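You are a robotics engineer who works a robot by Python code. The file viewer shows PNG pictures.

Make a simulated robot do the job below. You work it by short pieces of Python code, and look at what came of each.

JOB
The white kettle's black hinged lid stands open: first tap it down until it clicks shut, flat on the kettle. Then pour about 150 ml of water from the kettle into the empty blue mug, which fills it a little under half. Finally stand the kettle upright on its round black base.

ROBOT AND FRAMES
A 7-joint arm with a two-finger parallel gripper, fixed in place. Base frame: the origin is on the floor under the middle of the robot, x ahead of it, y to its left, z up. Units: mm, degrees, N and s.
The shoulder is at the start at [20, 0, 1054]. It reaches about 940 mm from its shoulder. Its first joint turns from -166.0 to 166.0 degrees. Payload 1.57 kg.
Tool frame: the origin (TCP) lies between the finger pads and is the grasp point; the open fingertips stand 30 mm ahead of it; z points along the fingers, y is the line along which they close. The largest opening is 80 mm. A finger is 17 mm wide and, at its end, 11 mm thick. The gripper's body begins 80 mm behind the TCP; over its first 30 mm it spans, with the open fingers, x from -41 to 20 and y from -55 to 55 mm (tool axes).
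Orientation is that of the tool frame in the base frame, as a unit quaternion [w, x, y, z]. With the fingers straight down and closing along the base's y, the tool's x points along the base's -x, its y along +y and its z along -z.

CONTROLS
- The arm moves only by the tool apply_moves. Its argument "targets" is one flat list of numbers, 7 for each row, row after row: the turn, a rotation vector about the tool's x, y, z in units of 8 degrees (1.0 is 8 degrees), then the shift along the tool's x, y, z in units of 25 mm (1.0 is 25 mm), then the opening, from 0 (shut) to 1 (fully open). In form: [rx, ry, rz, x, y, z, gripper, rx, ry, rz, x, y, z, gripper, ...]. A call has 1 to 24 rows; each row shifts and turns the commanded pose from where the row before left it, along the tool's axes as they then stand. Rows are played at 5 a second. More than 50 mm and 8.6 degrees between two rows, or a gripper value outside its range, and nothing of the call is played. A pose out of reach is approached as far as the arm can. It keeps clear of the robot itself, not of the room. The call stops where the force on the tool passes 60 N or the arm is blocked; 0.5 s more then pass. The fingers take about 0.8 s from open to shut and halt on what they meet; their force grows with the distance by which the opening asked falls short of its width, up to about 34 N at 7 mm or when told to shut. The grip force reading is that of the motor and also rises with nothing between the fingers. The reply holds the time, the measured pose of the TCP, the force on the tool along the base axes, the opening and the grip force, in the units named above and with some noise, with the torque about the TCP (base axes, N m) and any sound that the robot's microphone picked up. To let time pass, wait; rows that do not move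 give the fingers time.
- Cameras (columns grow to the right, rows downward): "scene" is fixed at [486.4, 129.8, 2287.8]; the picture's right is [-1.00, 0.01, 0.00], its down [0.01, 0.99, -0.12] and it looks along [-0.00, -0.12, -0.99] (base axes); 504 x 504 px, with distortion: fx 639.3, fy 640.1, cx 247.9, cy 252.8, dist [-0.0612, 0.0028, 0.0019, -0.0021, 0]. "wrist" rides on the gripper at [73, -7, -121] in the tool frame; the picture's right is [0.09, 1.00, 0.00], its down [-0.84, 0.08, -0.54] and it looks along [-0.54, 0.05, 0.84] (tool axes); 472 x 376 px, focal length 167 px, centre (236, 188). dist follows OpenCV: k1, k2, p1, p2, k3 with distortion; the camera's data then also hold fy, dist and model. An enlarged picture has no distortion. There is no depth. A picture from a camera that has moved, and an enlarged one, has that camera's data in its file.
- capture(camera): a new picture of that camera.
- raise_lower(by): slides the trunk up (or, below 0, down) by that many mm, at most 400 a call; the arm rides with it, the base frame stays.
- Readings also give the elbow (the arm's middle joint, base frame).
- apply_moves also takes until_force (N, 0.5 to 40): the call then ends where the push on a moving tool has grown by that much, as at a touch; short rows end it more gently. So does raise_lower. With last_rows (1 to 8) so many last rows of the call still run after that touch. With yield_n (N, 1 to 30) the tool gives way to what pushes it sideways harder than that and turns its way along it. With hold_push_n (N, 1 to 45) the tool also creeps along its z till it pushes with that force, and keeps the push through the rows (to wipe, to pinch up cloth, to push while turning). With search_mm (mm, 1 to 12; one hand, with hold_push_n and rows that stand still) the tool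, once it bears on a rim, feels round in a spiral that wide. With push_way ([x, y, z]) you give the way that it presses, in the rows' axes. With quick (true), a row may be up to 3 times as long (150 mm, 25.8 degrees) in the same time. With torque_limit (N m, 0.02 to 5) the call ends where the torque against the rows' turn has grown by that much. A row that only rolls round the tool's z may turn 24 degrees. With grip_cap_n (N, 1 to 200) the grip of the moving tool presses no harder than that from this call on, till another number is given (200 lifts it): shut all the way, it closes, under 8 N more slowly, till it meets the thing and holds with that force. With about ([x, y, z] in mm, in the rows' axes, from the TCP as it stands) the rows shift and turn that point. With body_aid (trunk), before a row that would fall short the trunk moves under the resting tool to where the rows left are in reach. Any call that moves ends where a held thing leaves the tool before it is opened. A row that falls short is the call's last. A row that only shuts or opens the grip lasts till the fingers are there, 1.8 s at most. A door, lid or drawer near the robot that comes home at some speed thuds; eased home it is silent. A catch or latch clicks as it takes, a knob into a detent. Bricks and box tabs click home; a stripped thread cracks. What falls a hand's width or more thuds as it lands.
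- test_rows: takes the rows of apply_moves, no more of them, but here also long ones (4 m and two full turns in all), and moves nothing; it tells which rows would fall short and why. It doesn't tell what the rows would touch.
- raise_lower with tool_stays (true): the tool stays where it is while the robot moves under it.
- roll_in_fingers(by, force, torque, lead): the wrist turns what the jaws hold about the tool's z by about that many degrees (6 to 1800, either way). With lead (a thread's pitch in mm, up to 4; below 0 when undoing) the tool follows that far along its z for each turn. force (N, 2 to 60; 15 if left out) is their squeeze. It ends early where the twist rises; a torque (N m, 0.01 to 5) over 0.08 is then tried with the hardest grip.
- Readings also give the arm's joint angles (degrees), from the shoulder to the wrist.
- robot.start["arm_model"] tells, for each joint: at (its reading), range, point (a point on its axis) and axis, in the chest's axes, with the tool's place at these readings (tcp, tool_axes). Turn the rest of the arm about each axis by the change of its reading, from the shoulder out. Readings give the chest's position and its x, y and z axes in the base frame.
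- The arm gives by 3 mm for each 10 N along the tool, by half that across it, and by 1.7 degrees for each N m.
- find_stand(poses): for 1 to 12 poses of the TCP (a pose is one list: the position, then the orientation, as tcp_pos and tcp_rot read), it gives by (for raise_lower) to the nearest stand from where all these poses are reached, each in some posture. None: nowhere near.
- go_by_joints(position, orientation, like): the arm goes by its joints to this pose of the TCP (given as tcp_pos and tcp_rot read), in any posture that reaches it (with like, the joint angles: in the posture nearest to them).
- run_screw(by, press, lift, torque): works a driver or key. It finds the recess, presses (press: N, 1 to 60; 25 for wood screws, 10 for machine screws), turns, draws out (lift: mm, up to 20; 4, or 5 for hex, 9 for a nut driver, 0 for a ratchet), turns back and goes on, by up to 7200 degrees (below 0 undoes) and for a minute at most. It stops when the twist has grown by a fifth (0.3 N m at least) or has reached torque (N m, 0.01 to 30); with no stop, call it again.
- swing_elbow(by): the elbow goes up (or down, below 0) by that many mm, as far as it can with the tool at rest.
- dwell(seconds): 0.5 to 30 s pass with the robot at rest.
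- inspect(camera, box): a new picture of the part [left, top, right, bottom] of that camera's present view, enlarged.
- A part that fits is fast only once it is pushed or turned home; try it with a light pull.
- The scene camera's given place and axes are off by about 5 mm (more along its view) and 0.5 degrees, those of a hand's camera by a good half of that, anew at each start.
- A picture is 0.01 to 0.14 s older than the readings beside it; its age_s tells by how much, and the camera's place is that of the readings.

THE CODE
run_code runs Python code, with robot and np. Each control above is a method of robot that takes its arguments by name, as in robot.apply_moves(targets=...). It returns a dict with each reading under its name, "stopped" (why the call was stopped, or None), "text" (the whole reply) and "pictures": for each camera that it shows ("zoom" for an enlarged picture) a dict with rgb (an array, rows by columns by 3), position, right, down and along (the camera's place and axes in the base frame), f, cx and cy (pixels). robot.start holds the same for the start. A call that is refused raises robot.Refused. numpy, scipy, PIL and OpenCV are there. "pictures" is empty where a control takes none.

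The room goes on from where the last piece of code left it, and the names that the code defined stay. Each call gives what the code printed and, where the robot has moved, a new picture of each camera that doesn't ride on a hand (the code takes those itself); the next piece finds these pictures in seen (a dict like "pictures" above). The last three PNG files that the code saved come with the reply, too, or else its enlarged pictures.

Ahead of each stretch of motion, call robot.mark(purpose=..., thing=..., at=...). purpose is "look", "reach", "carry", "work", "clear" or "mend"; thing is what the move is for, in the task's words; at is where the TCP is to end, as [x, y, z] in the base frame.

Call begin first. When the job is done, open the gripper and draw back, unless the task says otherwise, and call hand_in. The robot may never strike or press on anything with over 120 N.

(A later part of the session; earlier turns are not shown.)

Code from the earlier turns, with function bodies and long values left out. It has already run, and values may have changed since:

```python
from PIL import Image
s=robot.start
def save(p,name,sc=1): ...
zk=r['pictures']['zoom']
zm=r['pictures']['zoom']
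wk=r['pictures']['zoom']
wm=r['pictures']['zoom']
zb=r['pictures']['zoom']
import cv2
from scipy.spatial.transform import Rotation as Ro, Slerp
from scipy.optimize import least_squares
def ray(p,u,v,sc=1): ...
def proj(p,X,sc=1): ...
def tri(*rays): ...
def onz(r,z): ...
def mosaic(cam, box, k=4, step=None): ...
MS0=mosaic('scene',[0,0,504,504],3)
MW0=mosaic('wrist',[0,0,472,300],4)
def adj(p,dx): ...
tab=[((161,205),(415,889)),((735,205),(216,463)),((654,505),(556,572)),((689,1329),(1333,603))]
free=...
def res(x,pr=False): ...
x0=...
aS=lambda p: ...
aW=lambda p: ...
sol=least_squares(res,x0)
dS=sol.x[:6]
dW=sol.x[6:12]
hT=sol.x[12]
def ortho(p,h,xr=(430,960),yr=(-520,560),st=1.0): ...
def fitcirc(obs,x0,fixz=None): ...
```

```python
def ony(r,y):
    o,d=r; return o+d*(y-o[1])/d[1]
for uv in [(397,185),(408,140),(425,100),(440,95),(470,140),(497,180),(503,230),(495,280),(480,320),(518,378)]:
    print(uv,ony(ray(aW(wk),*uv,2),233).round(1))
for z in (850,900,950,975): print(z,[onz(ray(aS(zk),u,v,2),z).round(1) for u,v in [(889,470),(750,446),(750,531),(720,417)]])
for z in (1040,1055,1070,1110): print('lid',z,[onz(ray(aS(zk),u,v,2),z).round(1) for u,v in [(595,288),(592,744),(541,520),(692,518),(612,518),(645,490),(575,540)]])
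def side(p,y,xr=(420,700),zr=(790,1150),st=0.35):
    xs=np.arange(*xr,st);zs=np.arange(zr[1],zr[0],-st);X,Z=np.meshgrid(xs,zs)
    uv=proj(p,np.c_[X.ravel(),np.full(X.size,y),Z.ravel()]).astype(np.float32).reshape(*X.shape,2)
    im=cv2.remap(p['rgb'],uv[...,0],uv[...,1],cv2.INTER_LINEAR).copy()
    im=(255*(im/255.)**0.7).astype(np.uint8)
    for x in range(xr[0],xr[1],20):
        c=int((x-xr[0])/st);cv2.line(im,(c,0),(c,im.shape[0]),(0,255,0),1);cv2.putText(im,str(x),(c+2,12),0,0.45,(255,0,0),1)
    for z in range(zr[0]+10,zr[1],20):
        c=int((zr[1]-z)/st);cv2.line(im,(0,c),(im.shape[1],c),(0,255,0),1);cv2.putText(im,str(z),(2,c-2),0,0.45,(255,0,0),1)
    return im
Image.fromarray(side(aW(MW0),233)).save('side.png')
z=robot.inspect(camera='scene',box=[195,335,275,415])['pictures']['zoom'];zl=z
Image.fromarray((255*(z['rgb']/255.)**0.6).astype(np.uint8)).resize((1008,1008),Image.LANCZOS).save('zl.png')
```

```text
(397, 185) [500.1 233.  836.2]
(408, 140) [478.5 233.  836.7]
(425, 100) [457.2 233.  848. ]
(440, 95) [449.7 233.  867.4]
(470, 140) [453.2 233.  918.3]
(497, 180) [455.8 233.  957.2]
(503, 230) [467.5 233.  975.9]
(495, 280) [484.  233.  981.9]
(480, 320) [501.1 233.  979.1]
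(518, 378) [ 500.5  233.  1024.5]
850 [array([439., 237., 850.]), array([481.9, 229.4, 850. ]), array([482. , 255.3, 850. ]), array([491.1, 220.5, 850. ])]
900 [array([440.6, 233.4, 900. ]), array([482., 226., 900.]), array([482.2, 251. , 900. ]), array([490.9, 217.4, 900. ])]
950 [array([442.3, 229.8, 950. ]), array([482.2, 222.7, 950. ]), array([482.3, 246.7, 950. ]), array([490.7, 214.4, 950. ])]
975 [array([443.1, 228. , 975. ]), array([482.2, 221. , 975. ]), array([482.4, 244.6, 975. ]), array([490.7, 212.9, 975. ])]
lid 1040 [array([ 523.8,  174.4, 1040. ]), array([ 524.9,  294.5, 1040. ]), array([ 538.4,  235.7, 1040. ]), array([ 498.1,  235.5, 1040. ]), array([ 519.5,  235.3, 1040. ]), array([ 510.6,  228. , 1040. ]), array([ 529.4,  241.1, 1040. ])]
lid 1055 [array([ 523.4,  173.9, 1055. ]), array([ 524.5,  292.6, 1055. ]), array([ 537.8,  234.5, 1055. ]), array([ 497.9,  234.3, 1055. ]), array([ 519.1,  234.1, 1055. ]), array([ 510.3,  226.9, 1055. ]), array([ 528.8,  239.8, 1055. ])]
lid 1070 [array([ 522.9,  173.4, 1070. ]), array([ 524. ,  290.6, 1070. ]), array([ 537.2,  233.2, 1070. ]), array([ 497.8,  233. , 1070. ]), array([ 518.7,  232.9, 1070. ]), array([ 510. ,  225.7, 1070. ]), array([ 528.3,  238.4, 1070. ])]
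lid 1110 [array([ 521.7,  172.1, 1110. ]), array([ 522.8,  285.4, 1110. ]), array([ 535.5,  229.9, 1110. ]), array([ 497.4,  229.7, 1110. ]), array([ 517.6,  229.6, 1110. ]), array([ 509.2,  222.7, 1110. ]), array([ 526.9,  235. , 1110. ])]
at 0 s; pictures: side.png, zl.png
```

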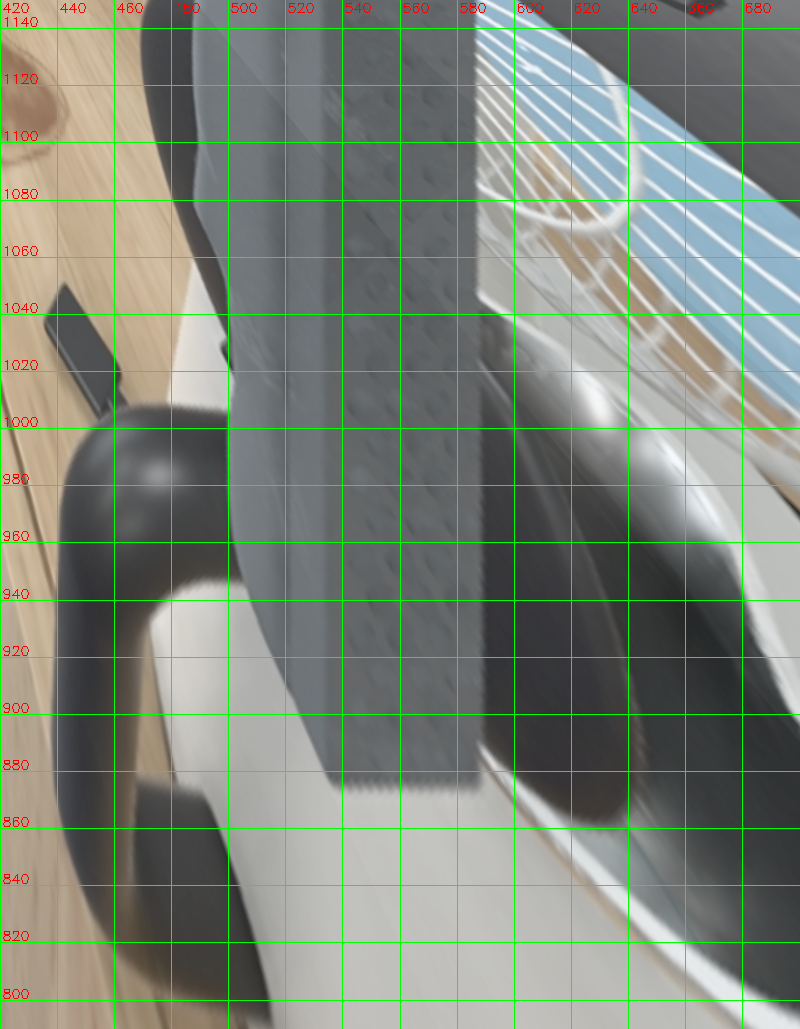

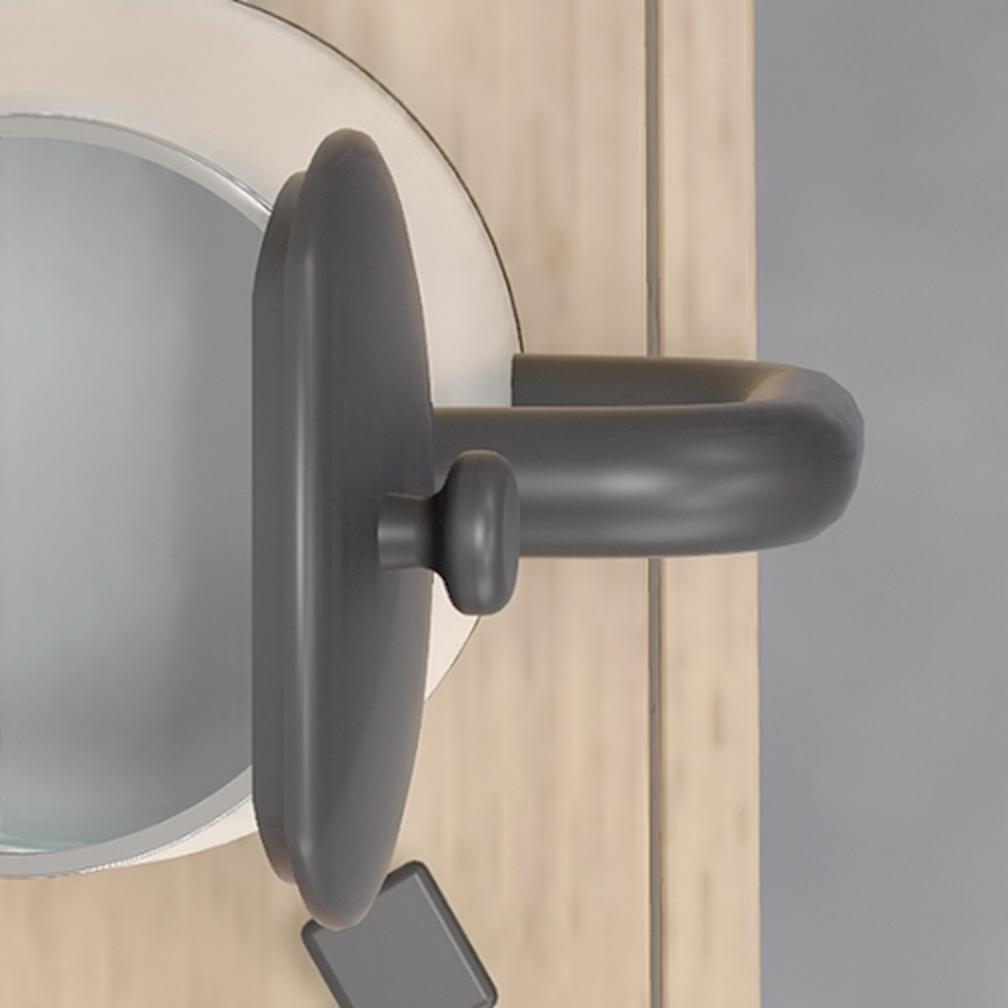

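```python
def avgzoom(cam,box,n=6):
    zs=[robot.inspect(camera=cam,box=box)['pictures']['zoom'] for _ in range(n)]
    z=dict(zs[0]);z['rgb']=np.mean([q['rgb'] for q in zs],0).astype(np.uint8);return z
zw=avgzoom('scene',[150,333,230,413]);save(zw,'zw.png',3)
ww=avgzoom('wrist',[250,165,310,225]);Image.fromarray((255*(ww['rgb']/255.)**0.6).astype(np.uint8)).resize((1416,1128),Image.LANCZOS).save('ww.png')
zmug0=avgzoom('scene',[160,178,240,258]);save(zmug0,'zmug0.png',2)
```

```text
at 0 s; pictures: zw.png, ww.png, zmug0.png
```

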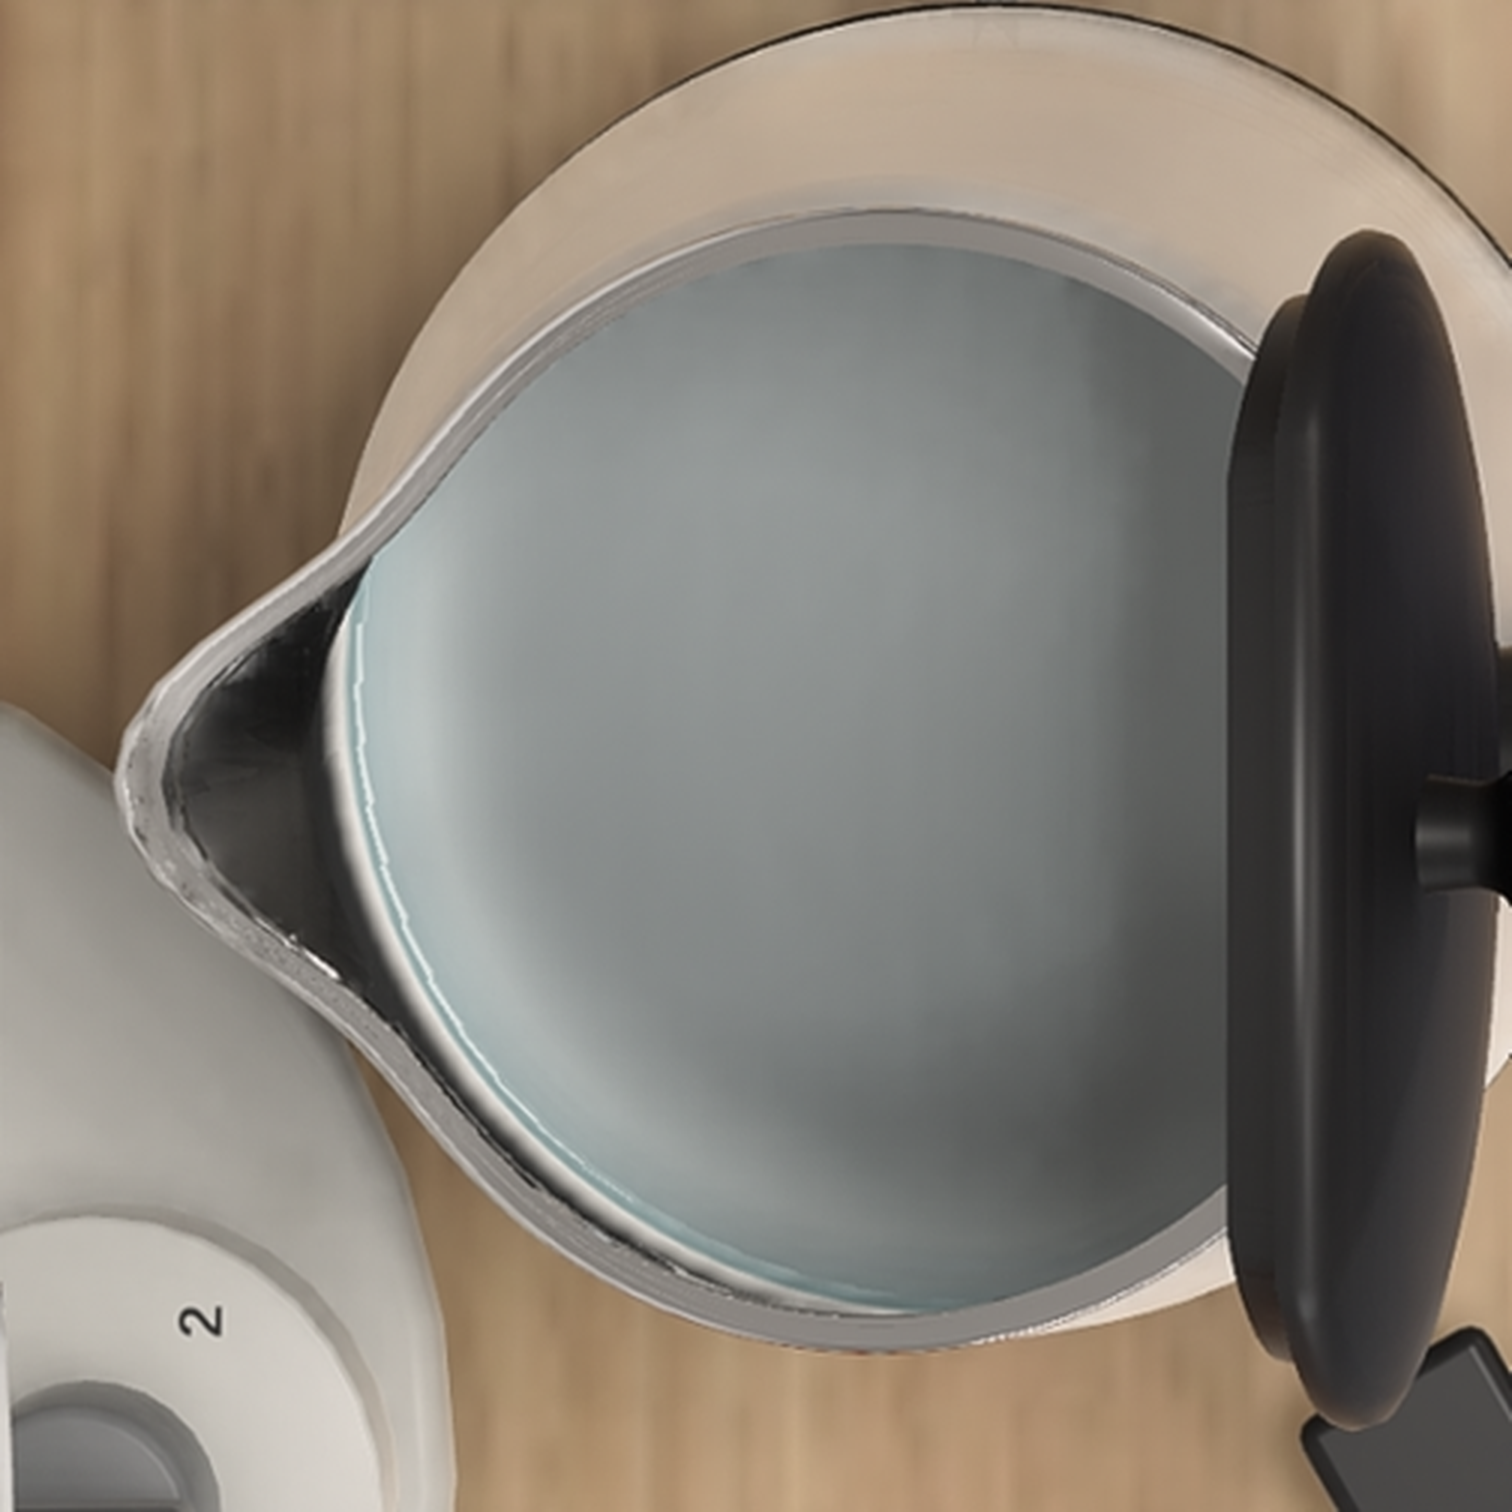

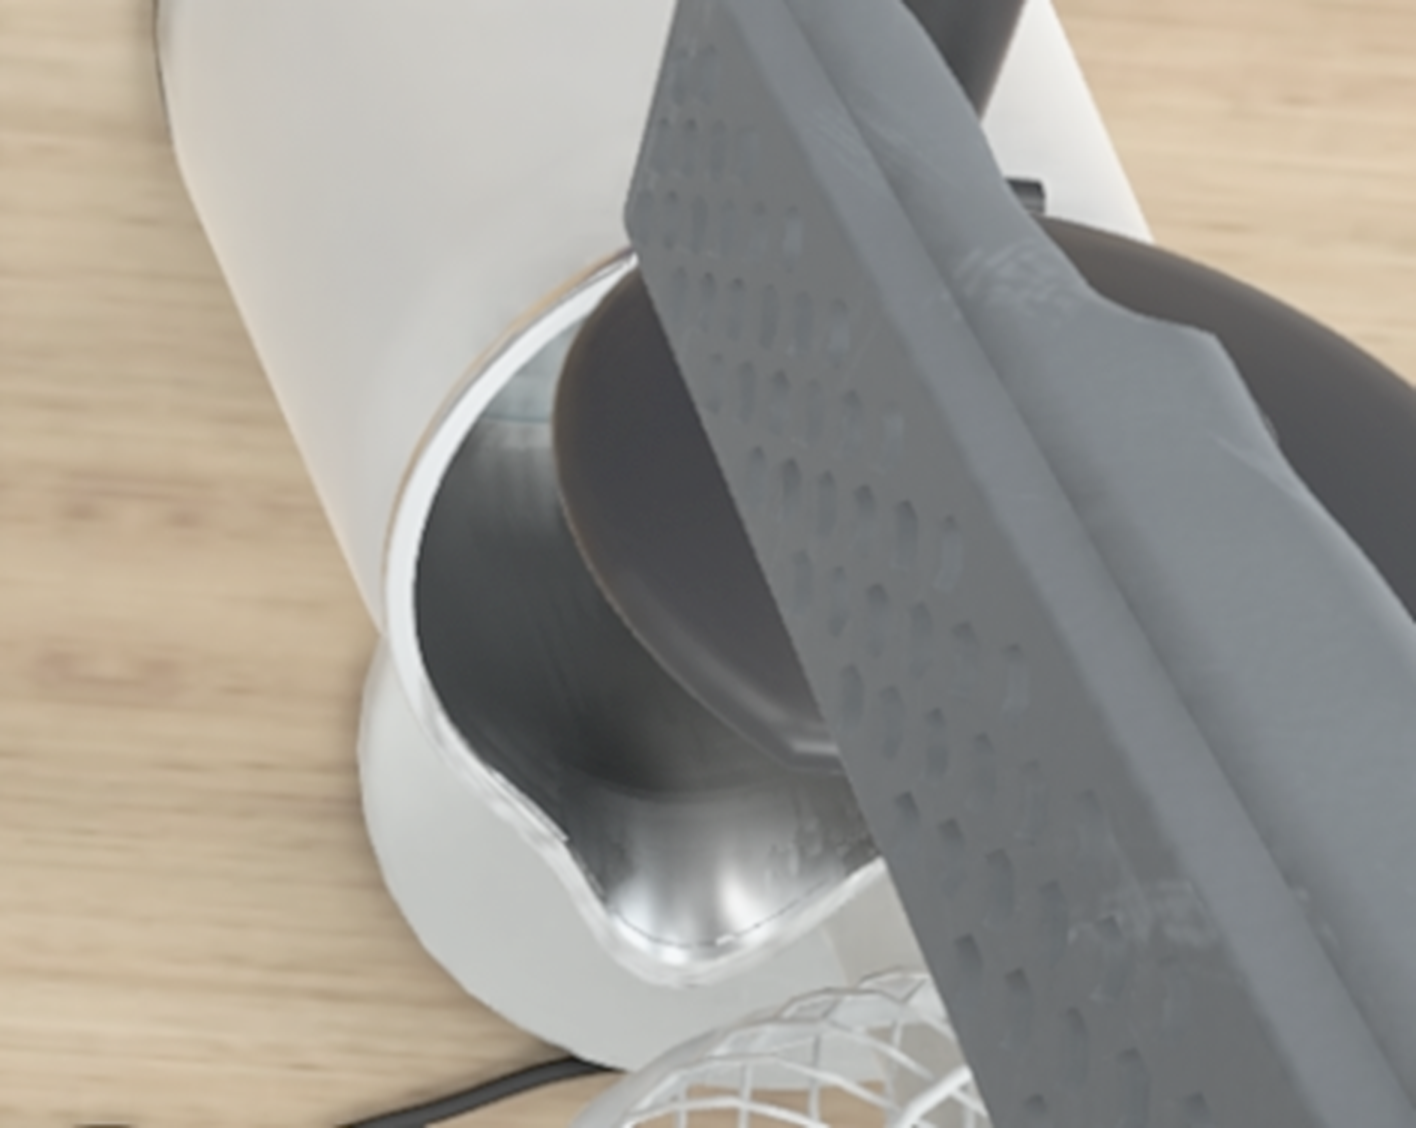

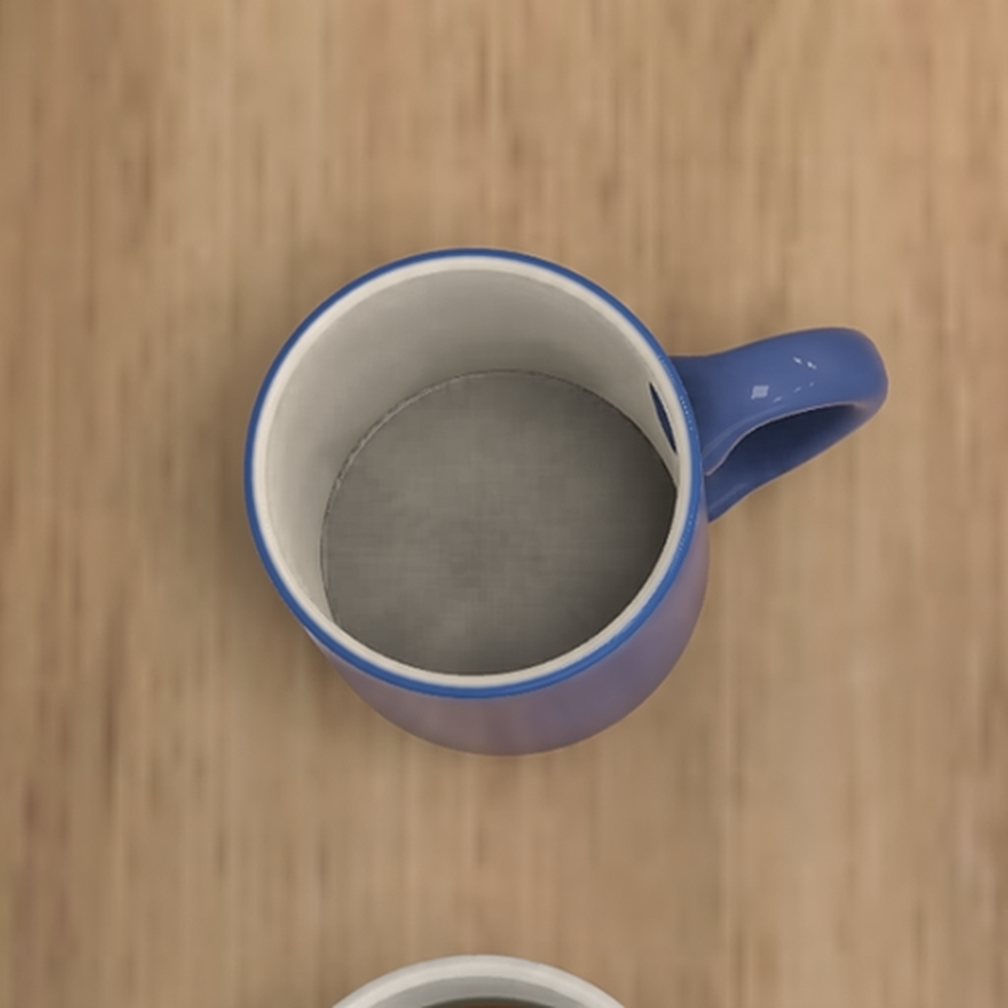

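```python
print('water',fitcirc([(aS(zw),3,[(350,640),(352,760),(392,920),(487,1090),(620,1212),(760,1281),(900,1308)]),(aW(ww),3,[(490,421),(540,425)])],[578,233,70,850]))
print('rim in',fitcirc([(aS(zw),3,[(890,243),(1100,289),(1240,380),(700,278),(880,1318),(1100,1268),(1220,1187),(600,1238)]),(aW(ww),3,[(415,590),(440,480),(520,365),(600,295),(430,690)])],[578,233,56,990]))
print('rim out',fitcirc([(aS(zw),3,[(890,209),(1100,253),(880,1352),(1100,1310),(600,1280)]),(aW(ww),3,[(387,590),(420,465),(600,270)])],[578,233,56,990]))
print('spout out',tri(ray(aS(zw),115,785,3),ray(aW(ww),690,988,3)),'in',tri(ray(aS(zw),160,785,3),ray(aW(ww),690,950,3)))
print('base',fitcirc([(aS(zw),3,[(1000,3),(700,72),(1300,85),(1500,250)]),(aW(wk),2,[(203,315),(225,235),(280,183),(360,160),(455,190)])],[578,235,78,805]))
print('mug in',fitcirc([(aS(zmug0),2,[(267,475),(475,269),(678,475),(475,675)])],[580,-103,36],896))
print('mug out',fitcirc([(aS(zmug0),2,[(244,475),(475,247),(703,475),(475,698)])],[580,-103,36],896))
for z in (804,808,812):print('mug floor',z,fitcirc([(aS(zmug0),2,[(320,555),(505,370),(365,435),(640,425),(330,615)])],[580,-103,36],z))
print('lid top',tri(ray(aS(zw),1270,850,3),ray(aW(ww),900,765,3)))
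print('hinge end',[ony(ray(aW(ww),1043,197,3),y).round(1) for y in (243,246,250)])
am=s['arm_model']
def fk(q,chest=np.array([0.4,0.9,1054.5])):
    R=np.eye(3);t=np.zeros(3);pts=[]
    for i in range(7):
        a=np.array(am['axis'][i]);p=np.array(am['point'][i])
        pts.append(R@p+t+chest)
        Ri=Ro.from_rotvec(a/np.linalg.norm(a)*np.radians(q[i]-am['at'][i])).as_matrix()
        t=R@(p-Ri@p)+t;R=R@Ri
    return R@np.array(am['tcp'])+t+chest,R@np.array(am['tool_axes']).T,np.array(pts)
def ik(p,R,q0):
    lo,hi=np.array(am['range']).T
    def f(q):
        a,b,_=fk(q);return np.r_[a-p,np.degrees(Ro.from_matrix(b@R.T).as_rotvec())*5,(q-q0)*0.02]
    so=least_squares(f,np.clip(q0,lo+.01,hi-.01),bounds=(lo,hi));return so.x,np.linalg.norm(so.fun[:6])
def Rt(pitch,yaw=0,up=False):
    # fingers along heading yaw, pitched down by pitch; camera under (up=False) or over the hand
    p=np.radians(pitch);z=np.array([np.cos(p),0,-np.sin(p)]);y=np.array([0,-1. if up else 1.,0])
    return Ro.from_euler('z',yaw,degrees=True).as_matrix()@np.c_[np.cross(y,z),y,z]
q=np.array(s['joint angles'])
for nm,p,R in [('lid0',[470,233,1100],Rt(45)),('lid1',[570,233,1050],Rt(70)),('pre',[400,233,1000],Rt(10)),('grasp',[476,233,976],Rt(0)),('lift',[476,233,1100],Rt(0)),('mid',[430,100,1100],Rt(25,-15)),('pour0',[470,-60,1080],Rt(60,-25)),('pour1',[540,-80,1100],Rt(85,-25)),('up',[500,-120,1120],Rt(20,-30)),('base',[650,-230,993],Rt(0,-30))]:
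    q,e=ik(np.array(p),R,q);print(nm,q.round(0),round(e,1),fk(q)[2][[3,5]].round(0).tolist())
```

```text
water (array([578.2, 234. ,  72.2, 844.9]), array([ 0.1, -0.1, -0.3,  0.1,  0.2,  0.1, -0.2,  0.2, -0.1]))
rim in (array([576.7, 232.8,  55.7, 995.5]), array([ 0.2,  0.1,  0.1,  0.3,  0.1, -0. , -0.4,  0.2, -0.6, -0.5, -0.3,  0.7,  0.1]))
rim out (array([576.4, 233. ,  59.4, 995.5]), array([ 0.3, -0.1, -0.3, -0. ,  0.2, -0. , -0.5,  0.3]))
spout out (array([657.2, 233.7, 996.5]), [1.0, 1.0]) in (array([653.1, 233.9, 992.2]), [0.8, 0.8])
base (array([577.6, 232.2,  77.8, 800.8]), array([-0. ,  0.4, -0.4,  0.4, -0.4,  0.1,  0.2, -0.2, -0. ]))
mug in (array([ 582.8, -103.3,   35.9]), array([-0.,  0., -0.,  0.]))
mug out (array([ 582.6, -103.3,   40. ]), array([ 0.1, -0.1,  0.1, -0.1]))
mug floor 804 (array([ 582.9, -103.5,   34.6]), array([-0.,  0.,  0., -0.,  0.]))
mug floor 808 (array([ 582.6, -102.9,   34.5]), array([-0.,  0.,  0., -0.,  0.]))
mug floor 812 (array([ 582.3, -102.2,   34.4]), array([-0.,  0.,  0., -0.,  0.]))
lid top (array([ 538. ,  223.2, 1083.8]), [11.3, 11.3])
hinge end [array([ 508.7,  243. , 1008.7]), array([ 512. ,  246. , 1002.3]), array([516.4, 250. , 993.7])]
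lid0 [-18.   3.  21. 119. -56.  34.  81.] 0.0 [[68.0, 30.0, 1412.0], [311.0, 233.0, 1259.0]]
lid1 [ -3.  29.  33.  87. -31.  54.  46.] 0.0 [[220.0, 31.0, 1354.0], [493.0, 233.0, 1261.0]]
pre [ -13.   31.   46.  145. -126.   91.  157.] 0.0 [[218.0, 72.0, 1349.0], [178.0, 233.0, 1039.0]]
grasp [ -14.   43.   33.  135. -143.   99.  159.] 0.0 [[277.0, 86.0, 1295.0], [251.0, 233.0, 976.0]]
lift [  -9.   19.   39.  136. -133.   79.  151.] 0.0 [[161.0, 47.0, 1385.0], [251.0, 233.0, 1100.0]]
mid [ -7.  -9.  27. 142. -98.  41. 130.] 0.0 [[-4.0, 14.0, 1415.0], [233.0, 153.0, 1195.0]]
pour0 [  6.  -2.   4. 121. -20.  34.  37.] 0.0 [[46.0, 1.0, 1415.0], [368.0, -12.0, 1275.0]]
pour1 [14. 21.  8. 84. -4. 70. 19.] 0.0 [[177.0, -33.0, 1379.0], [522.0, -72.0, 1324.0]]
up [   7.   -2.    4.  137. -128.   33.  144.] 0.1 [[42.0, 1.0, 1416.0], [317.0, -14.0, 1197.0]]
base [  17.   43.    2.  112. -164.   66.  172.] 0.1 [[279.0, -76.0, 1295.0], [455.0, -117.0, 993.0]]
at 0 s; pictures: none, as the robot has not moved
```

```python
from scipy.interpolate import CubicSpline, PchipInterpolator
def q2R(q): return Ro.from_quat([q[1],q[2],q[3],q[0]]).as_matrix()
def R2q(R): x=Ro.from_matrix(R).as_quat(); return [x[3],x[0],x[1],x[2]]
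cmd={'p':np.array(s['tcp_pos'],float),'R':q2R(s['tcp_rot']),'g':1.0}
def mkrows(poses):
    p,R=cmd['p'],cmd['R'];rows=[]
    for P,Q,g in poses:
        rows+=list(np.degrees(Ro.from_matrix(R.T@Q).as_rotvec())/8)+list(R.T@(np.array(P)-p)/25)+[float(np.clip(g,0,1))]
        p,R=np.array(P,float),Q
    return [float(v) for v in rows]
def pyr(R):
    z=R[:,2];y=R[:,1];yaw=np.degrees(np.arctan2(-y[0],y[1]));h=np.array([np.cos(np.radians(yaw)),np.sin(np.radians(yaw)),0])
    return np.round([np.degrees(np.arctan2(-z[2],z@h)),yaw,np.degrees(np.arcsin(y[2]))],2)
log=[]
def show(r):
    print(r['text']);print('pitch,yaw,roll',pyr(q2R(r['tcp_rot'])),'cmd',cmd['p'].round(1),pyr(cmd['R']))
def play(poses,quiet=False,**kw):
    global last
    r=robot.apply_moves(targets=mkrows(poses),**kw);last=r;log.append(r)
    if r['stopped']: cmd.update(p=np.array(r['tcp_pos'],float),R=q2R(r['tcp_rot']))
    else: cmd.update(p=np.array(poses[-1][0],float),R=poses[-1][1])
    cmd['g']=poses[-1][2]
    if not quiet: show(r)
    return r
def ease(n,a=0.3,b=None):
    b=a if b is None else b
    t=(np.arange(2000)+.5)/2000;v=np.minimum(1,np.minimum(t/max(a,1e-6),(1-t)/max(b,1e-6)));v=np.sin(v*np.pi/2)
    c=np.r_[0,np.cumsum(v)];c/=c[-1];return np.interp(np.arange(1,n+1)/n,np.linspace(0,1,2001),c)
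def path(W,n,a=0.3,b=None,pchip=False):
    # W rows: x,y,z,pitch,yaw,grip
    W=np.array(W,float);d=np.sqrt((np.diff(W[:,:3],axis=0)**2).sum(1)+((np.diff(W[:,3:5],axis=0)*4)**2).sum(1));u=np.r_[0,np.cumsum(d)]/d.sum()
    c=PchipInterpolator(u,W) if pchip else CubicSpline(u,W,bc_type='natural');g=PchipInterpolator(u,W[:,5])
    return [(c(t)[:3],Rt(c(t)[3],c(t)[4]),float(g(t))) for t in ease(n,a,b)]
def here(): a=pyr(cmd['R']);return [*cmd['p'],a[0],a[1],cmd['g']]
def steps(P):
    r=np.array(mkrows(P)).reshape(-1,7);return (np.linalg.norm(r[:,3:6],axis=1)*25).round(0),(np.linalg.norm(r[:,:3],axis=1)*8).round(1)
P=path([here(),[425,190,1165,60,0,0.3],[462,233,1127,45,0,0]],10)
print(steps(P));t=robot.test_rows(targets=mkrows(P));print(t['text'])
robot.mark(purpose='reach',thing="the kettle's black hinged lid",at=[462,233,1127])
r=play(P)
MW1=mosaic('wrist',[100,0,380,260],4);save(MW1,'MW1.png');r1=r
```

```text
(array([ 7., 18., 25., 26., 25., 25., 25., 25., 18.,  7.]), array([1.5, 4.1, 5.6, 5.8, 5.8, 5.8, 5.7, 5.4, 4. , 1.4]))
every row is in reach
clock: 4.5
tcp_pos: [462.1, 233.8, 1127.7]
tcp_rot: [0.384, 0.002, 0.924, 0.0]
contact_force: [0.8, -0.8, -0.3]
moment: [-0.01, 0.01, 0.02]
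grip_width: 0.0
gripper_force: 25.7
joint angles: [-77.6, 0.7, -38.2, 116.7, -49.7, 35.8, 74.2]
elbow: [47.6, 24.4, 1412.2]
joints allow a turn about the tool's z of: [90.0, -240.0]
trunk travel left (down, up): [-69.0, 46.0]
chest position: [0.4, 0.9, 1054.8]
chest axes: [[1.0, 0.0, 0.0], [0.0, 1.0, 0.0], [0.0, 0.0, 1.0]]
pitch,yaw,roll [44.87 -0.21  0.09] cmd [ 462.  233. 1127.] [45. -0.  0.]
at 5 s; pictures: scene, MW1.png
```

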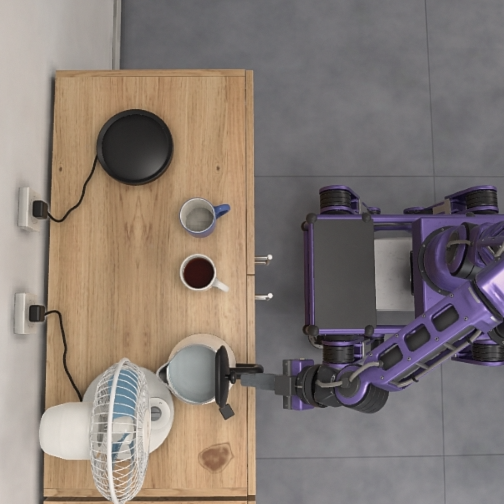

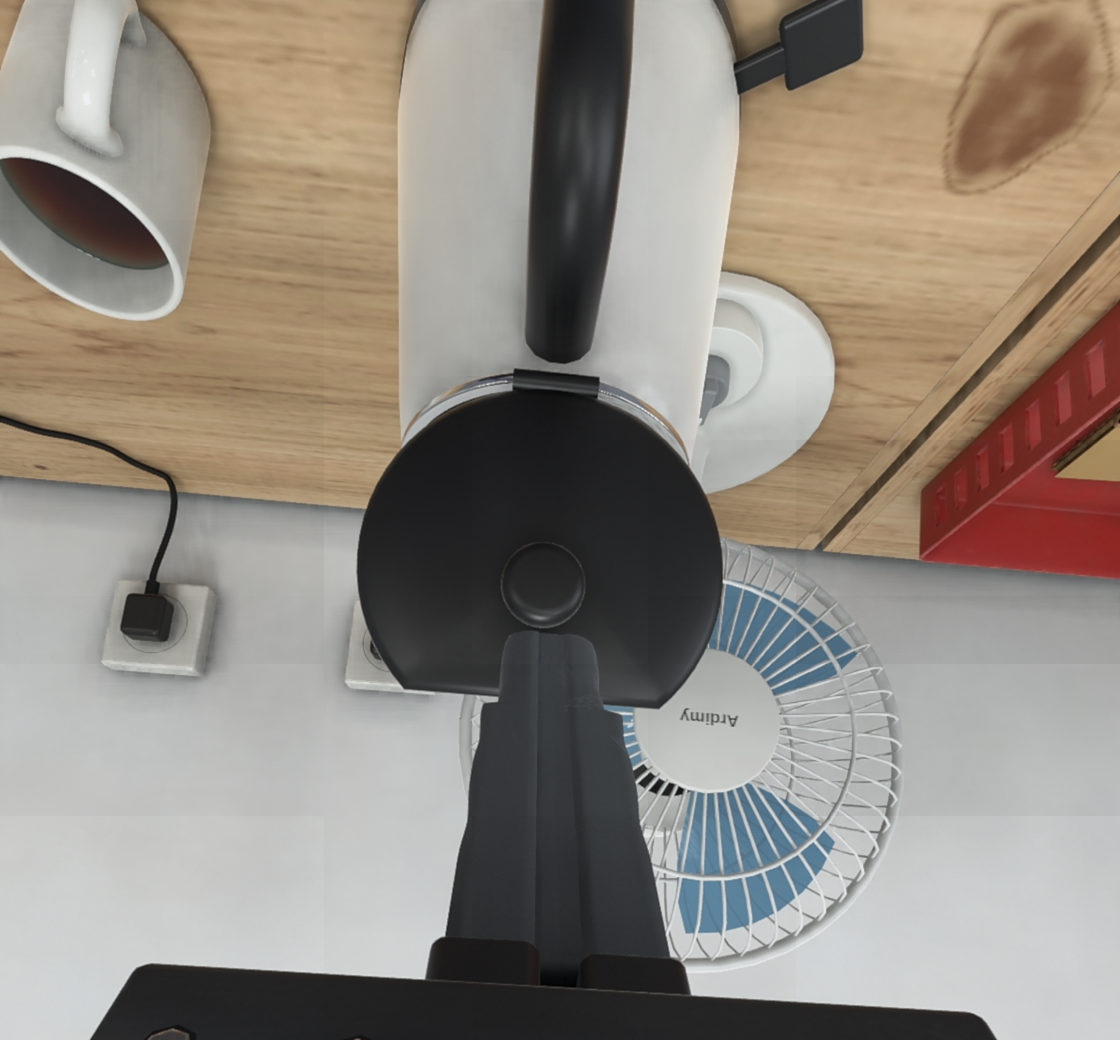

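```python
R0=q2R(s['tcp_rot']);dWt=np.r_[R0.T@dW[:3],R0.T@dW[3:]]
def aWr(p,r): R=q2R(r['tcp_rot']);return adj(p,np.r_[R@dWt[:3],R@dWt[3:]])
A=aWr(MW1,r1)
print('hinge end',tri(ray(A,599,387),ray(aW(ww),1043,197,3)))
print('knob',tri(ray(A,543,587),ray(aS(zl),511,535,2)))
print('cut corner -y',tri(ray(A,405,688),ray(aW(ww),790,762,3)))
print('switch c1',tri(ray(A,863,53),ray(aS(zk),615,824,2),ray(aW(wk),605,245,2)))
print('knot2',tri(ray(A,40,467),ray(aS(MS0),178,507)))
print('fan',tri(ray(A,708,720),ray(aS(MS0),444,1290)))
def onx(r,x):
    o,d=r; return o+d*(x-o[0])/d[0]
for uv,x in [((514,379),516),((599,387),516),((405,688),531),((659,708),531),((357,565),524),((722,590),524),((558,363),516),((526,330),516),((593,335),516)]: print(uv,onx(ray(A,*uv),x).round(1))
z=avgzoom('scene',[200,330,300,430],2);zf=z
im=cv2.resize(z['rgb'],None,fx=2,fy=2,interpolation=cv2.INTER_CUBIC)
R=q2R(r1['tcp_rot'])
for t in [(-8.5,0,30),(8.5,0,30),(-8.5,11,30),(-8.5,-11,30),(-8.5,0,-60)]:
    u=proj(aS(z),r1['tcp_pos']+R@t,2)[0];cv2.circle(im,tuple(int(round(a)) for a in u),3,(255,0,0),-1); print(t,proj(A,r1['tcp_pos']+R@t).round(0))
Image.fromarray(im).save('zf.png')
```

```text
hinge end (array([514.5, 248. , 996.6]), [0.6, 0.6])
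knob (array([ 498.7,  233.2, 1075.9]), [0.1, 0.1])
cut corner -y (array([ 531.1,  193.1, 1099.4]), [0.6, 0.6])
switch c1 (array([524.9, 347.9, 820.5]), [0.9, 0.4, 1.1])
knot2 (array([ 914.9, -233.3,  799.8]), [1.2, 1.2])
fan (array([ 661.8,  329.4, 1065.1]), [0.6, 0.6])
(514, 379) [516.  219.5 994.9]
(599, 387) [516.  247.7 994.7]
(405, 688) [ 531.   192.6 1099. ]
(659, 708) [ 531.   274.4 1099. ]
(357, 565) [ 524.   174.5 1061.8]
(722, 590) [ 524.   292.5 1059.4]
(558, 363) [516.  233.6 987.1]
(526, 330) [516.  222.1 975.5]
(593, 335) [516.  244.8 974.8]
(-8.5, 0, 30) [[538. 704.]]
(8.5, 0, 30) [[544. 642.]]
(-8.5, 11, 30) [[580. 707.]]
(-8.5, -11, 30) [[495. 700.]]
(-8.5, 0, -60) [[ 533. 1009.]]
at 5 s; pictures: zf.png
```

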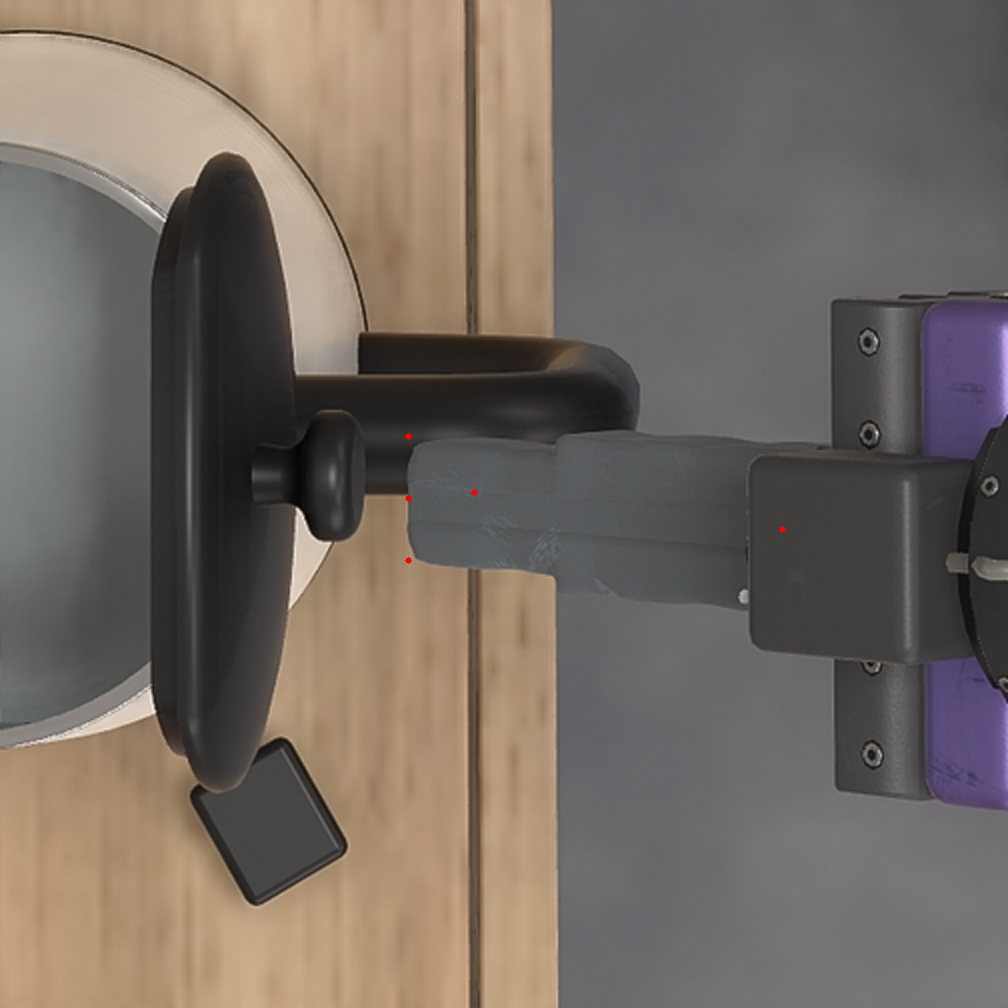

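```python
H=np.array([515,233.3,996.])
def lidpose(al,pitch):
    rel=pitch-(90-al);n=30+8.5*abs(np.sin(np.radians(rel)));a=76-4*np.tanh(rel/15)
    c,sn=np.cos(np.radians(al)),np.sin(np.radians(al))
    tip=H+a*np.array([c,0,sn])+n*np.array([-sn,0,c])
    return [*(tip-30*Rt(pitch)[:,2]),pitch,0,0]
W=[here(),[465,233.2,1106,45,0,0]]+[lidpose(al,np.interp(al,[0,76],[68,45.5])) for al in (76,64,52,40,28,18,10)]
print(np.round(W,1),np.round(lidpose(0,68),1))
P=path(W,14,0.2);print(steps(P))
end=lidpose(0,68)
robot.mark(purpose='work',thing="the kettle's black hinged lid",at=[round(float(v)) for v in end[:3]])
r=play(P)
if not r['stopped'] and np.linalg.norm(r['contact_force'])<8:
    e2=list(end);e2[2]-=12;e2[0]+=2
    P=path([here(),end,e2],8,0.05)
    r=play(P,until_force=16)
r2=r;MW2=mosaic('wrist',[100,0,380,260],4);save(MW2,'MW2.png')
```

```text
[[ 462.   233.  1127.    45.    -0.    -0. ]
 [ 465.   233.2 1106.    45.     0.     0. ]
 [ 478.   233.3 1095.7   45.5    0.     0. ]
 [ 497.1  233.3 1098.3   49.1    0.     0. ]
 [ 516.4  233.3 1097.1   52.6    0.     0. ]
 [ 535.5  233.3 1092.4   56.2    0.     0. ]
 [ 553.3  233.3 1084.7   59.7    0.     0. ]
 [ 565.9  233.3 1076.7   62.7    0.     0. ]
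 [ 574.6  233.3 1068.6   65.     0.     0. ]] [ 583.4  233.3 1057.    68.     0.     0. ]
(array([ 4., 11., 14., 13., 11., 11., 11., 11., 11., 11., 11., 11.,  8.,  3.]), array([0. , 0. , 0.1, 0.9, 2.2, 2.3, 2. , 2. , 2.1, 2.1, 2.1, 2.1, 1.6, 0.6]))
clock: 7.7
tcp_pos: [575.9, 235.2, 1068.9]
tcp_rot: [0.215, 0.0, 0.977, -0.001]
contact_force: [-0.3, -0.1, 0.1]
moment: [0.01, -0.01, 0.01]
grip_width: 0.0
gripper_force: 26.4
joint angles: [-45.9, 25.7, -25.7, 87.9, 0.8, 45.9, 24.2]
elbow: [163.3, 121.2, 1365.6]
joints allow a turn about the tool's z of: [180.0, -220.0]
trunk travel left (down, up): [-69.0, 46.0]
chest position: [0.0, -0.4, 1054.4]
chest axes: [[1.0, 0.0, 0.0], [0.0, 1.0, 0.0], [0.0, 0.0, 1.0]]
heard: click
pitch,yaw,roll [65.18 -0.02 -0.11] cmd [ 574.6  233.3 1068.6] [65.04 -0.    0.  ]
clock: 10.0
tcp_pos: [585.0, 235.4, 1057.4]
tcp_rot: [0.192, 0.001, 0.981, 0.001]
contact_force: [0.3, -0.2, 2.6]
moment: [-0.02, -0.01, -0.01]
grip_width: 0.0
gripper_force: 26.5
joint angles: [-42.7, 28.6, -23.8, 84.2, 3.5, 48.7, 21.8]
elbow: [176.2, 126.5, 1354.7]
joints allow a turn about the tool's z of: [180.0, -220.0]
trunk travel left (down, up): [-70.0, 45.0]
chest position: [-0.2, -0.4, 1054.3]
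chest axes: [[1.0, 0.0, 0.0003], [0.0, 1.0, 0.0001], [-0.0003, -0.0001, 1.0]]
stopped in row 8: the force on the tool changed by as much as was asked; the commanded pose now lies on the row's line, as far along as the tool got
pitch,yaw,roll [67.85 -0.09  0.13] cmd [ 585.   235.4 1057.4] [67.85 -0.09  0.13]
at 10 s; pictures: scene, MW2.png
```

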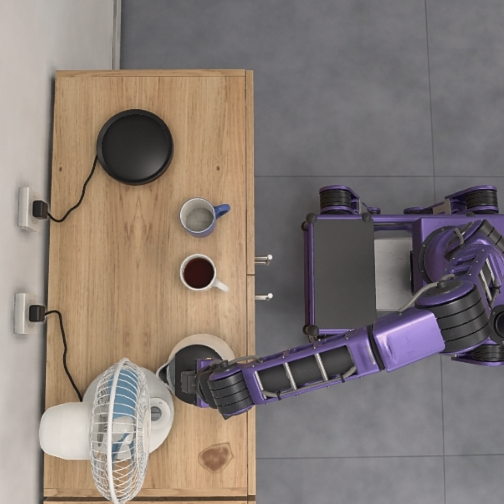

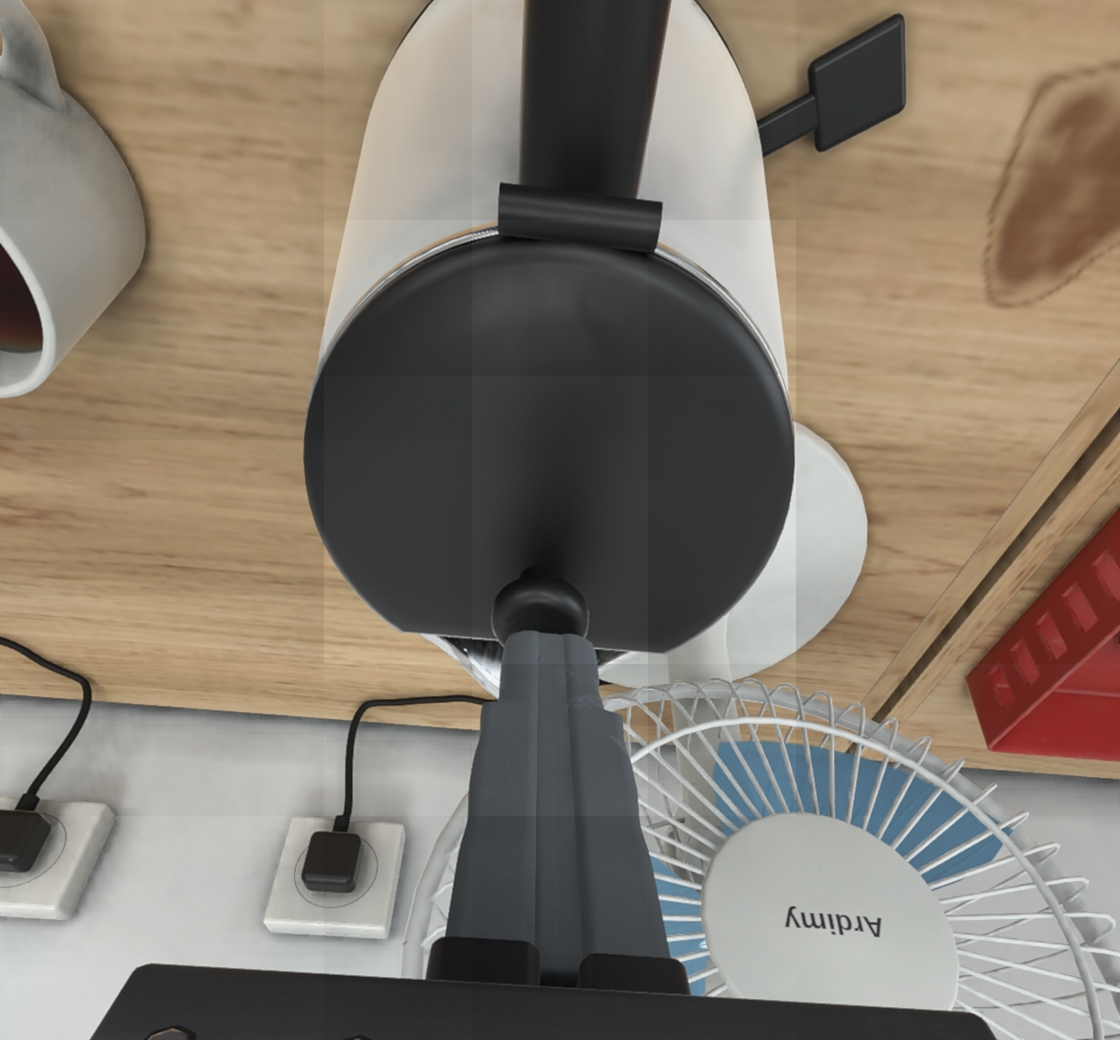

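```python
W=[here(),[565,235,1072,60,0,0.1],[510,234,1062,40,0,0.55],[465,233.5,1018,16,0,0.65],[458,233.3,985,3,0,0.65]]
P=path(W,13,0.25);print(steps(P));print([ (p+R@[8.5,0,30])[[0,2]].round(0).tolist() for p,R,g in P])
t=robot.test_rows(targets=mkrows(P+[(np.array([479,233.3,974]),Rt(0),0.65)]));print(t['text'])
if 'every row' in t['text']:
    robot.mark(purpose='reach',thing="the white kettle's handle",at=[479,233,974])
    r=play(P);r3=r
    MW3=mosaic('wrist',[100,0,380,260],4);save(MW3,'MW3.png')
    z3=avgzoom('scene',[150,315,280,445],2);save(z3,'z3.png',2)
```

```text
(array([ 5., 12., 16., 17., 18., 18., 18., 17., 16., 15., 15., 11.,  4.]), array([1.4, 3.8, 5.4, 6. , 6.1, 6.1, 6.2, 6.2, 6.2, 6.2, 5.7, 4.1, 1.5]))
[[586.0, 1029.0], [578.0, 1037.0], [567.0, 1045.0], [553.0, 1045.0], [539.0, 1042.0], [525.0, 1035.0], [513.0, 1028.0], [503.0, 1019.0], [495.0, 1009.0], [490.0, 998.0], [488.0, 987.0], [488.0, 978.0], [488.0, 975.0]]
every row is in reach
clock: 14.0
tcp_pos: [457.5, 231.4, 983.6]
tcp_rot: [0.688, 0.001, 0.725, -0.002]
contact_force: [0.2, -0.2, 0.4]
moment: [-0.01, 0.0, 0.01]
grip_width: 51.8
gripper_force: 0.1
joint angles: [-44.8, 33.0, 2.8, 138.2, -131.9, 82.2, 172.3]
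elbow: [181.5, 159.9, 1336.3]
joints allow a turn about the tool's z of: [0.0, -360.0]
trunk travel left (down, up): [-70.0, 45.0]
chest position: [-0.1, -0.5, 1054.2]
chest axes: [[1.0, 0.0, 0.0001], [0.0, 1.0, 0.0001], [-0.0001, -0.0001, 1.0]]
pitch,yaw,roll [ 3.   -0.24 -0.09] cmd [458.  233.3 985. ] [3. 0. 0.]
at 14 s; pictures: scene, MW3.png, z3.png
```

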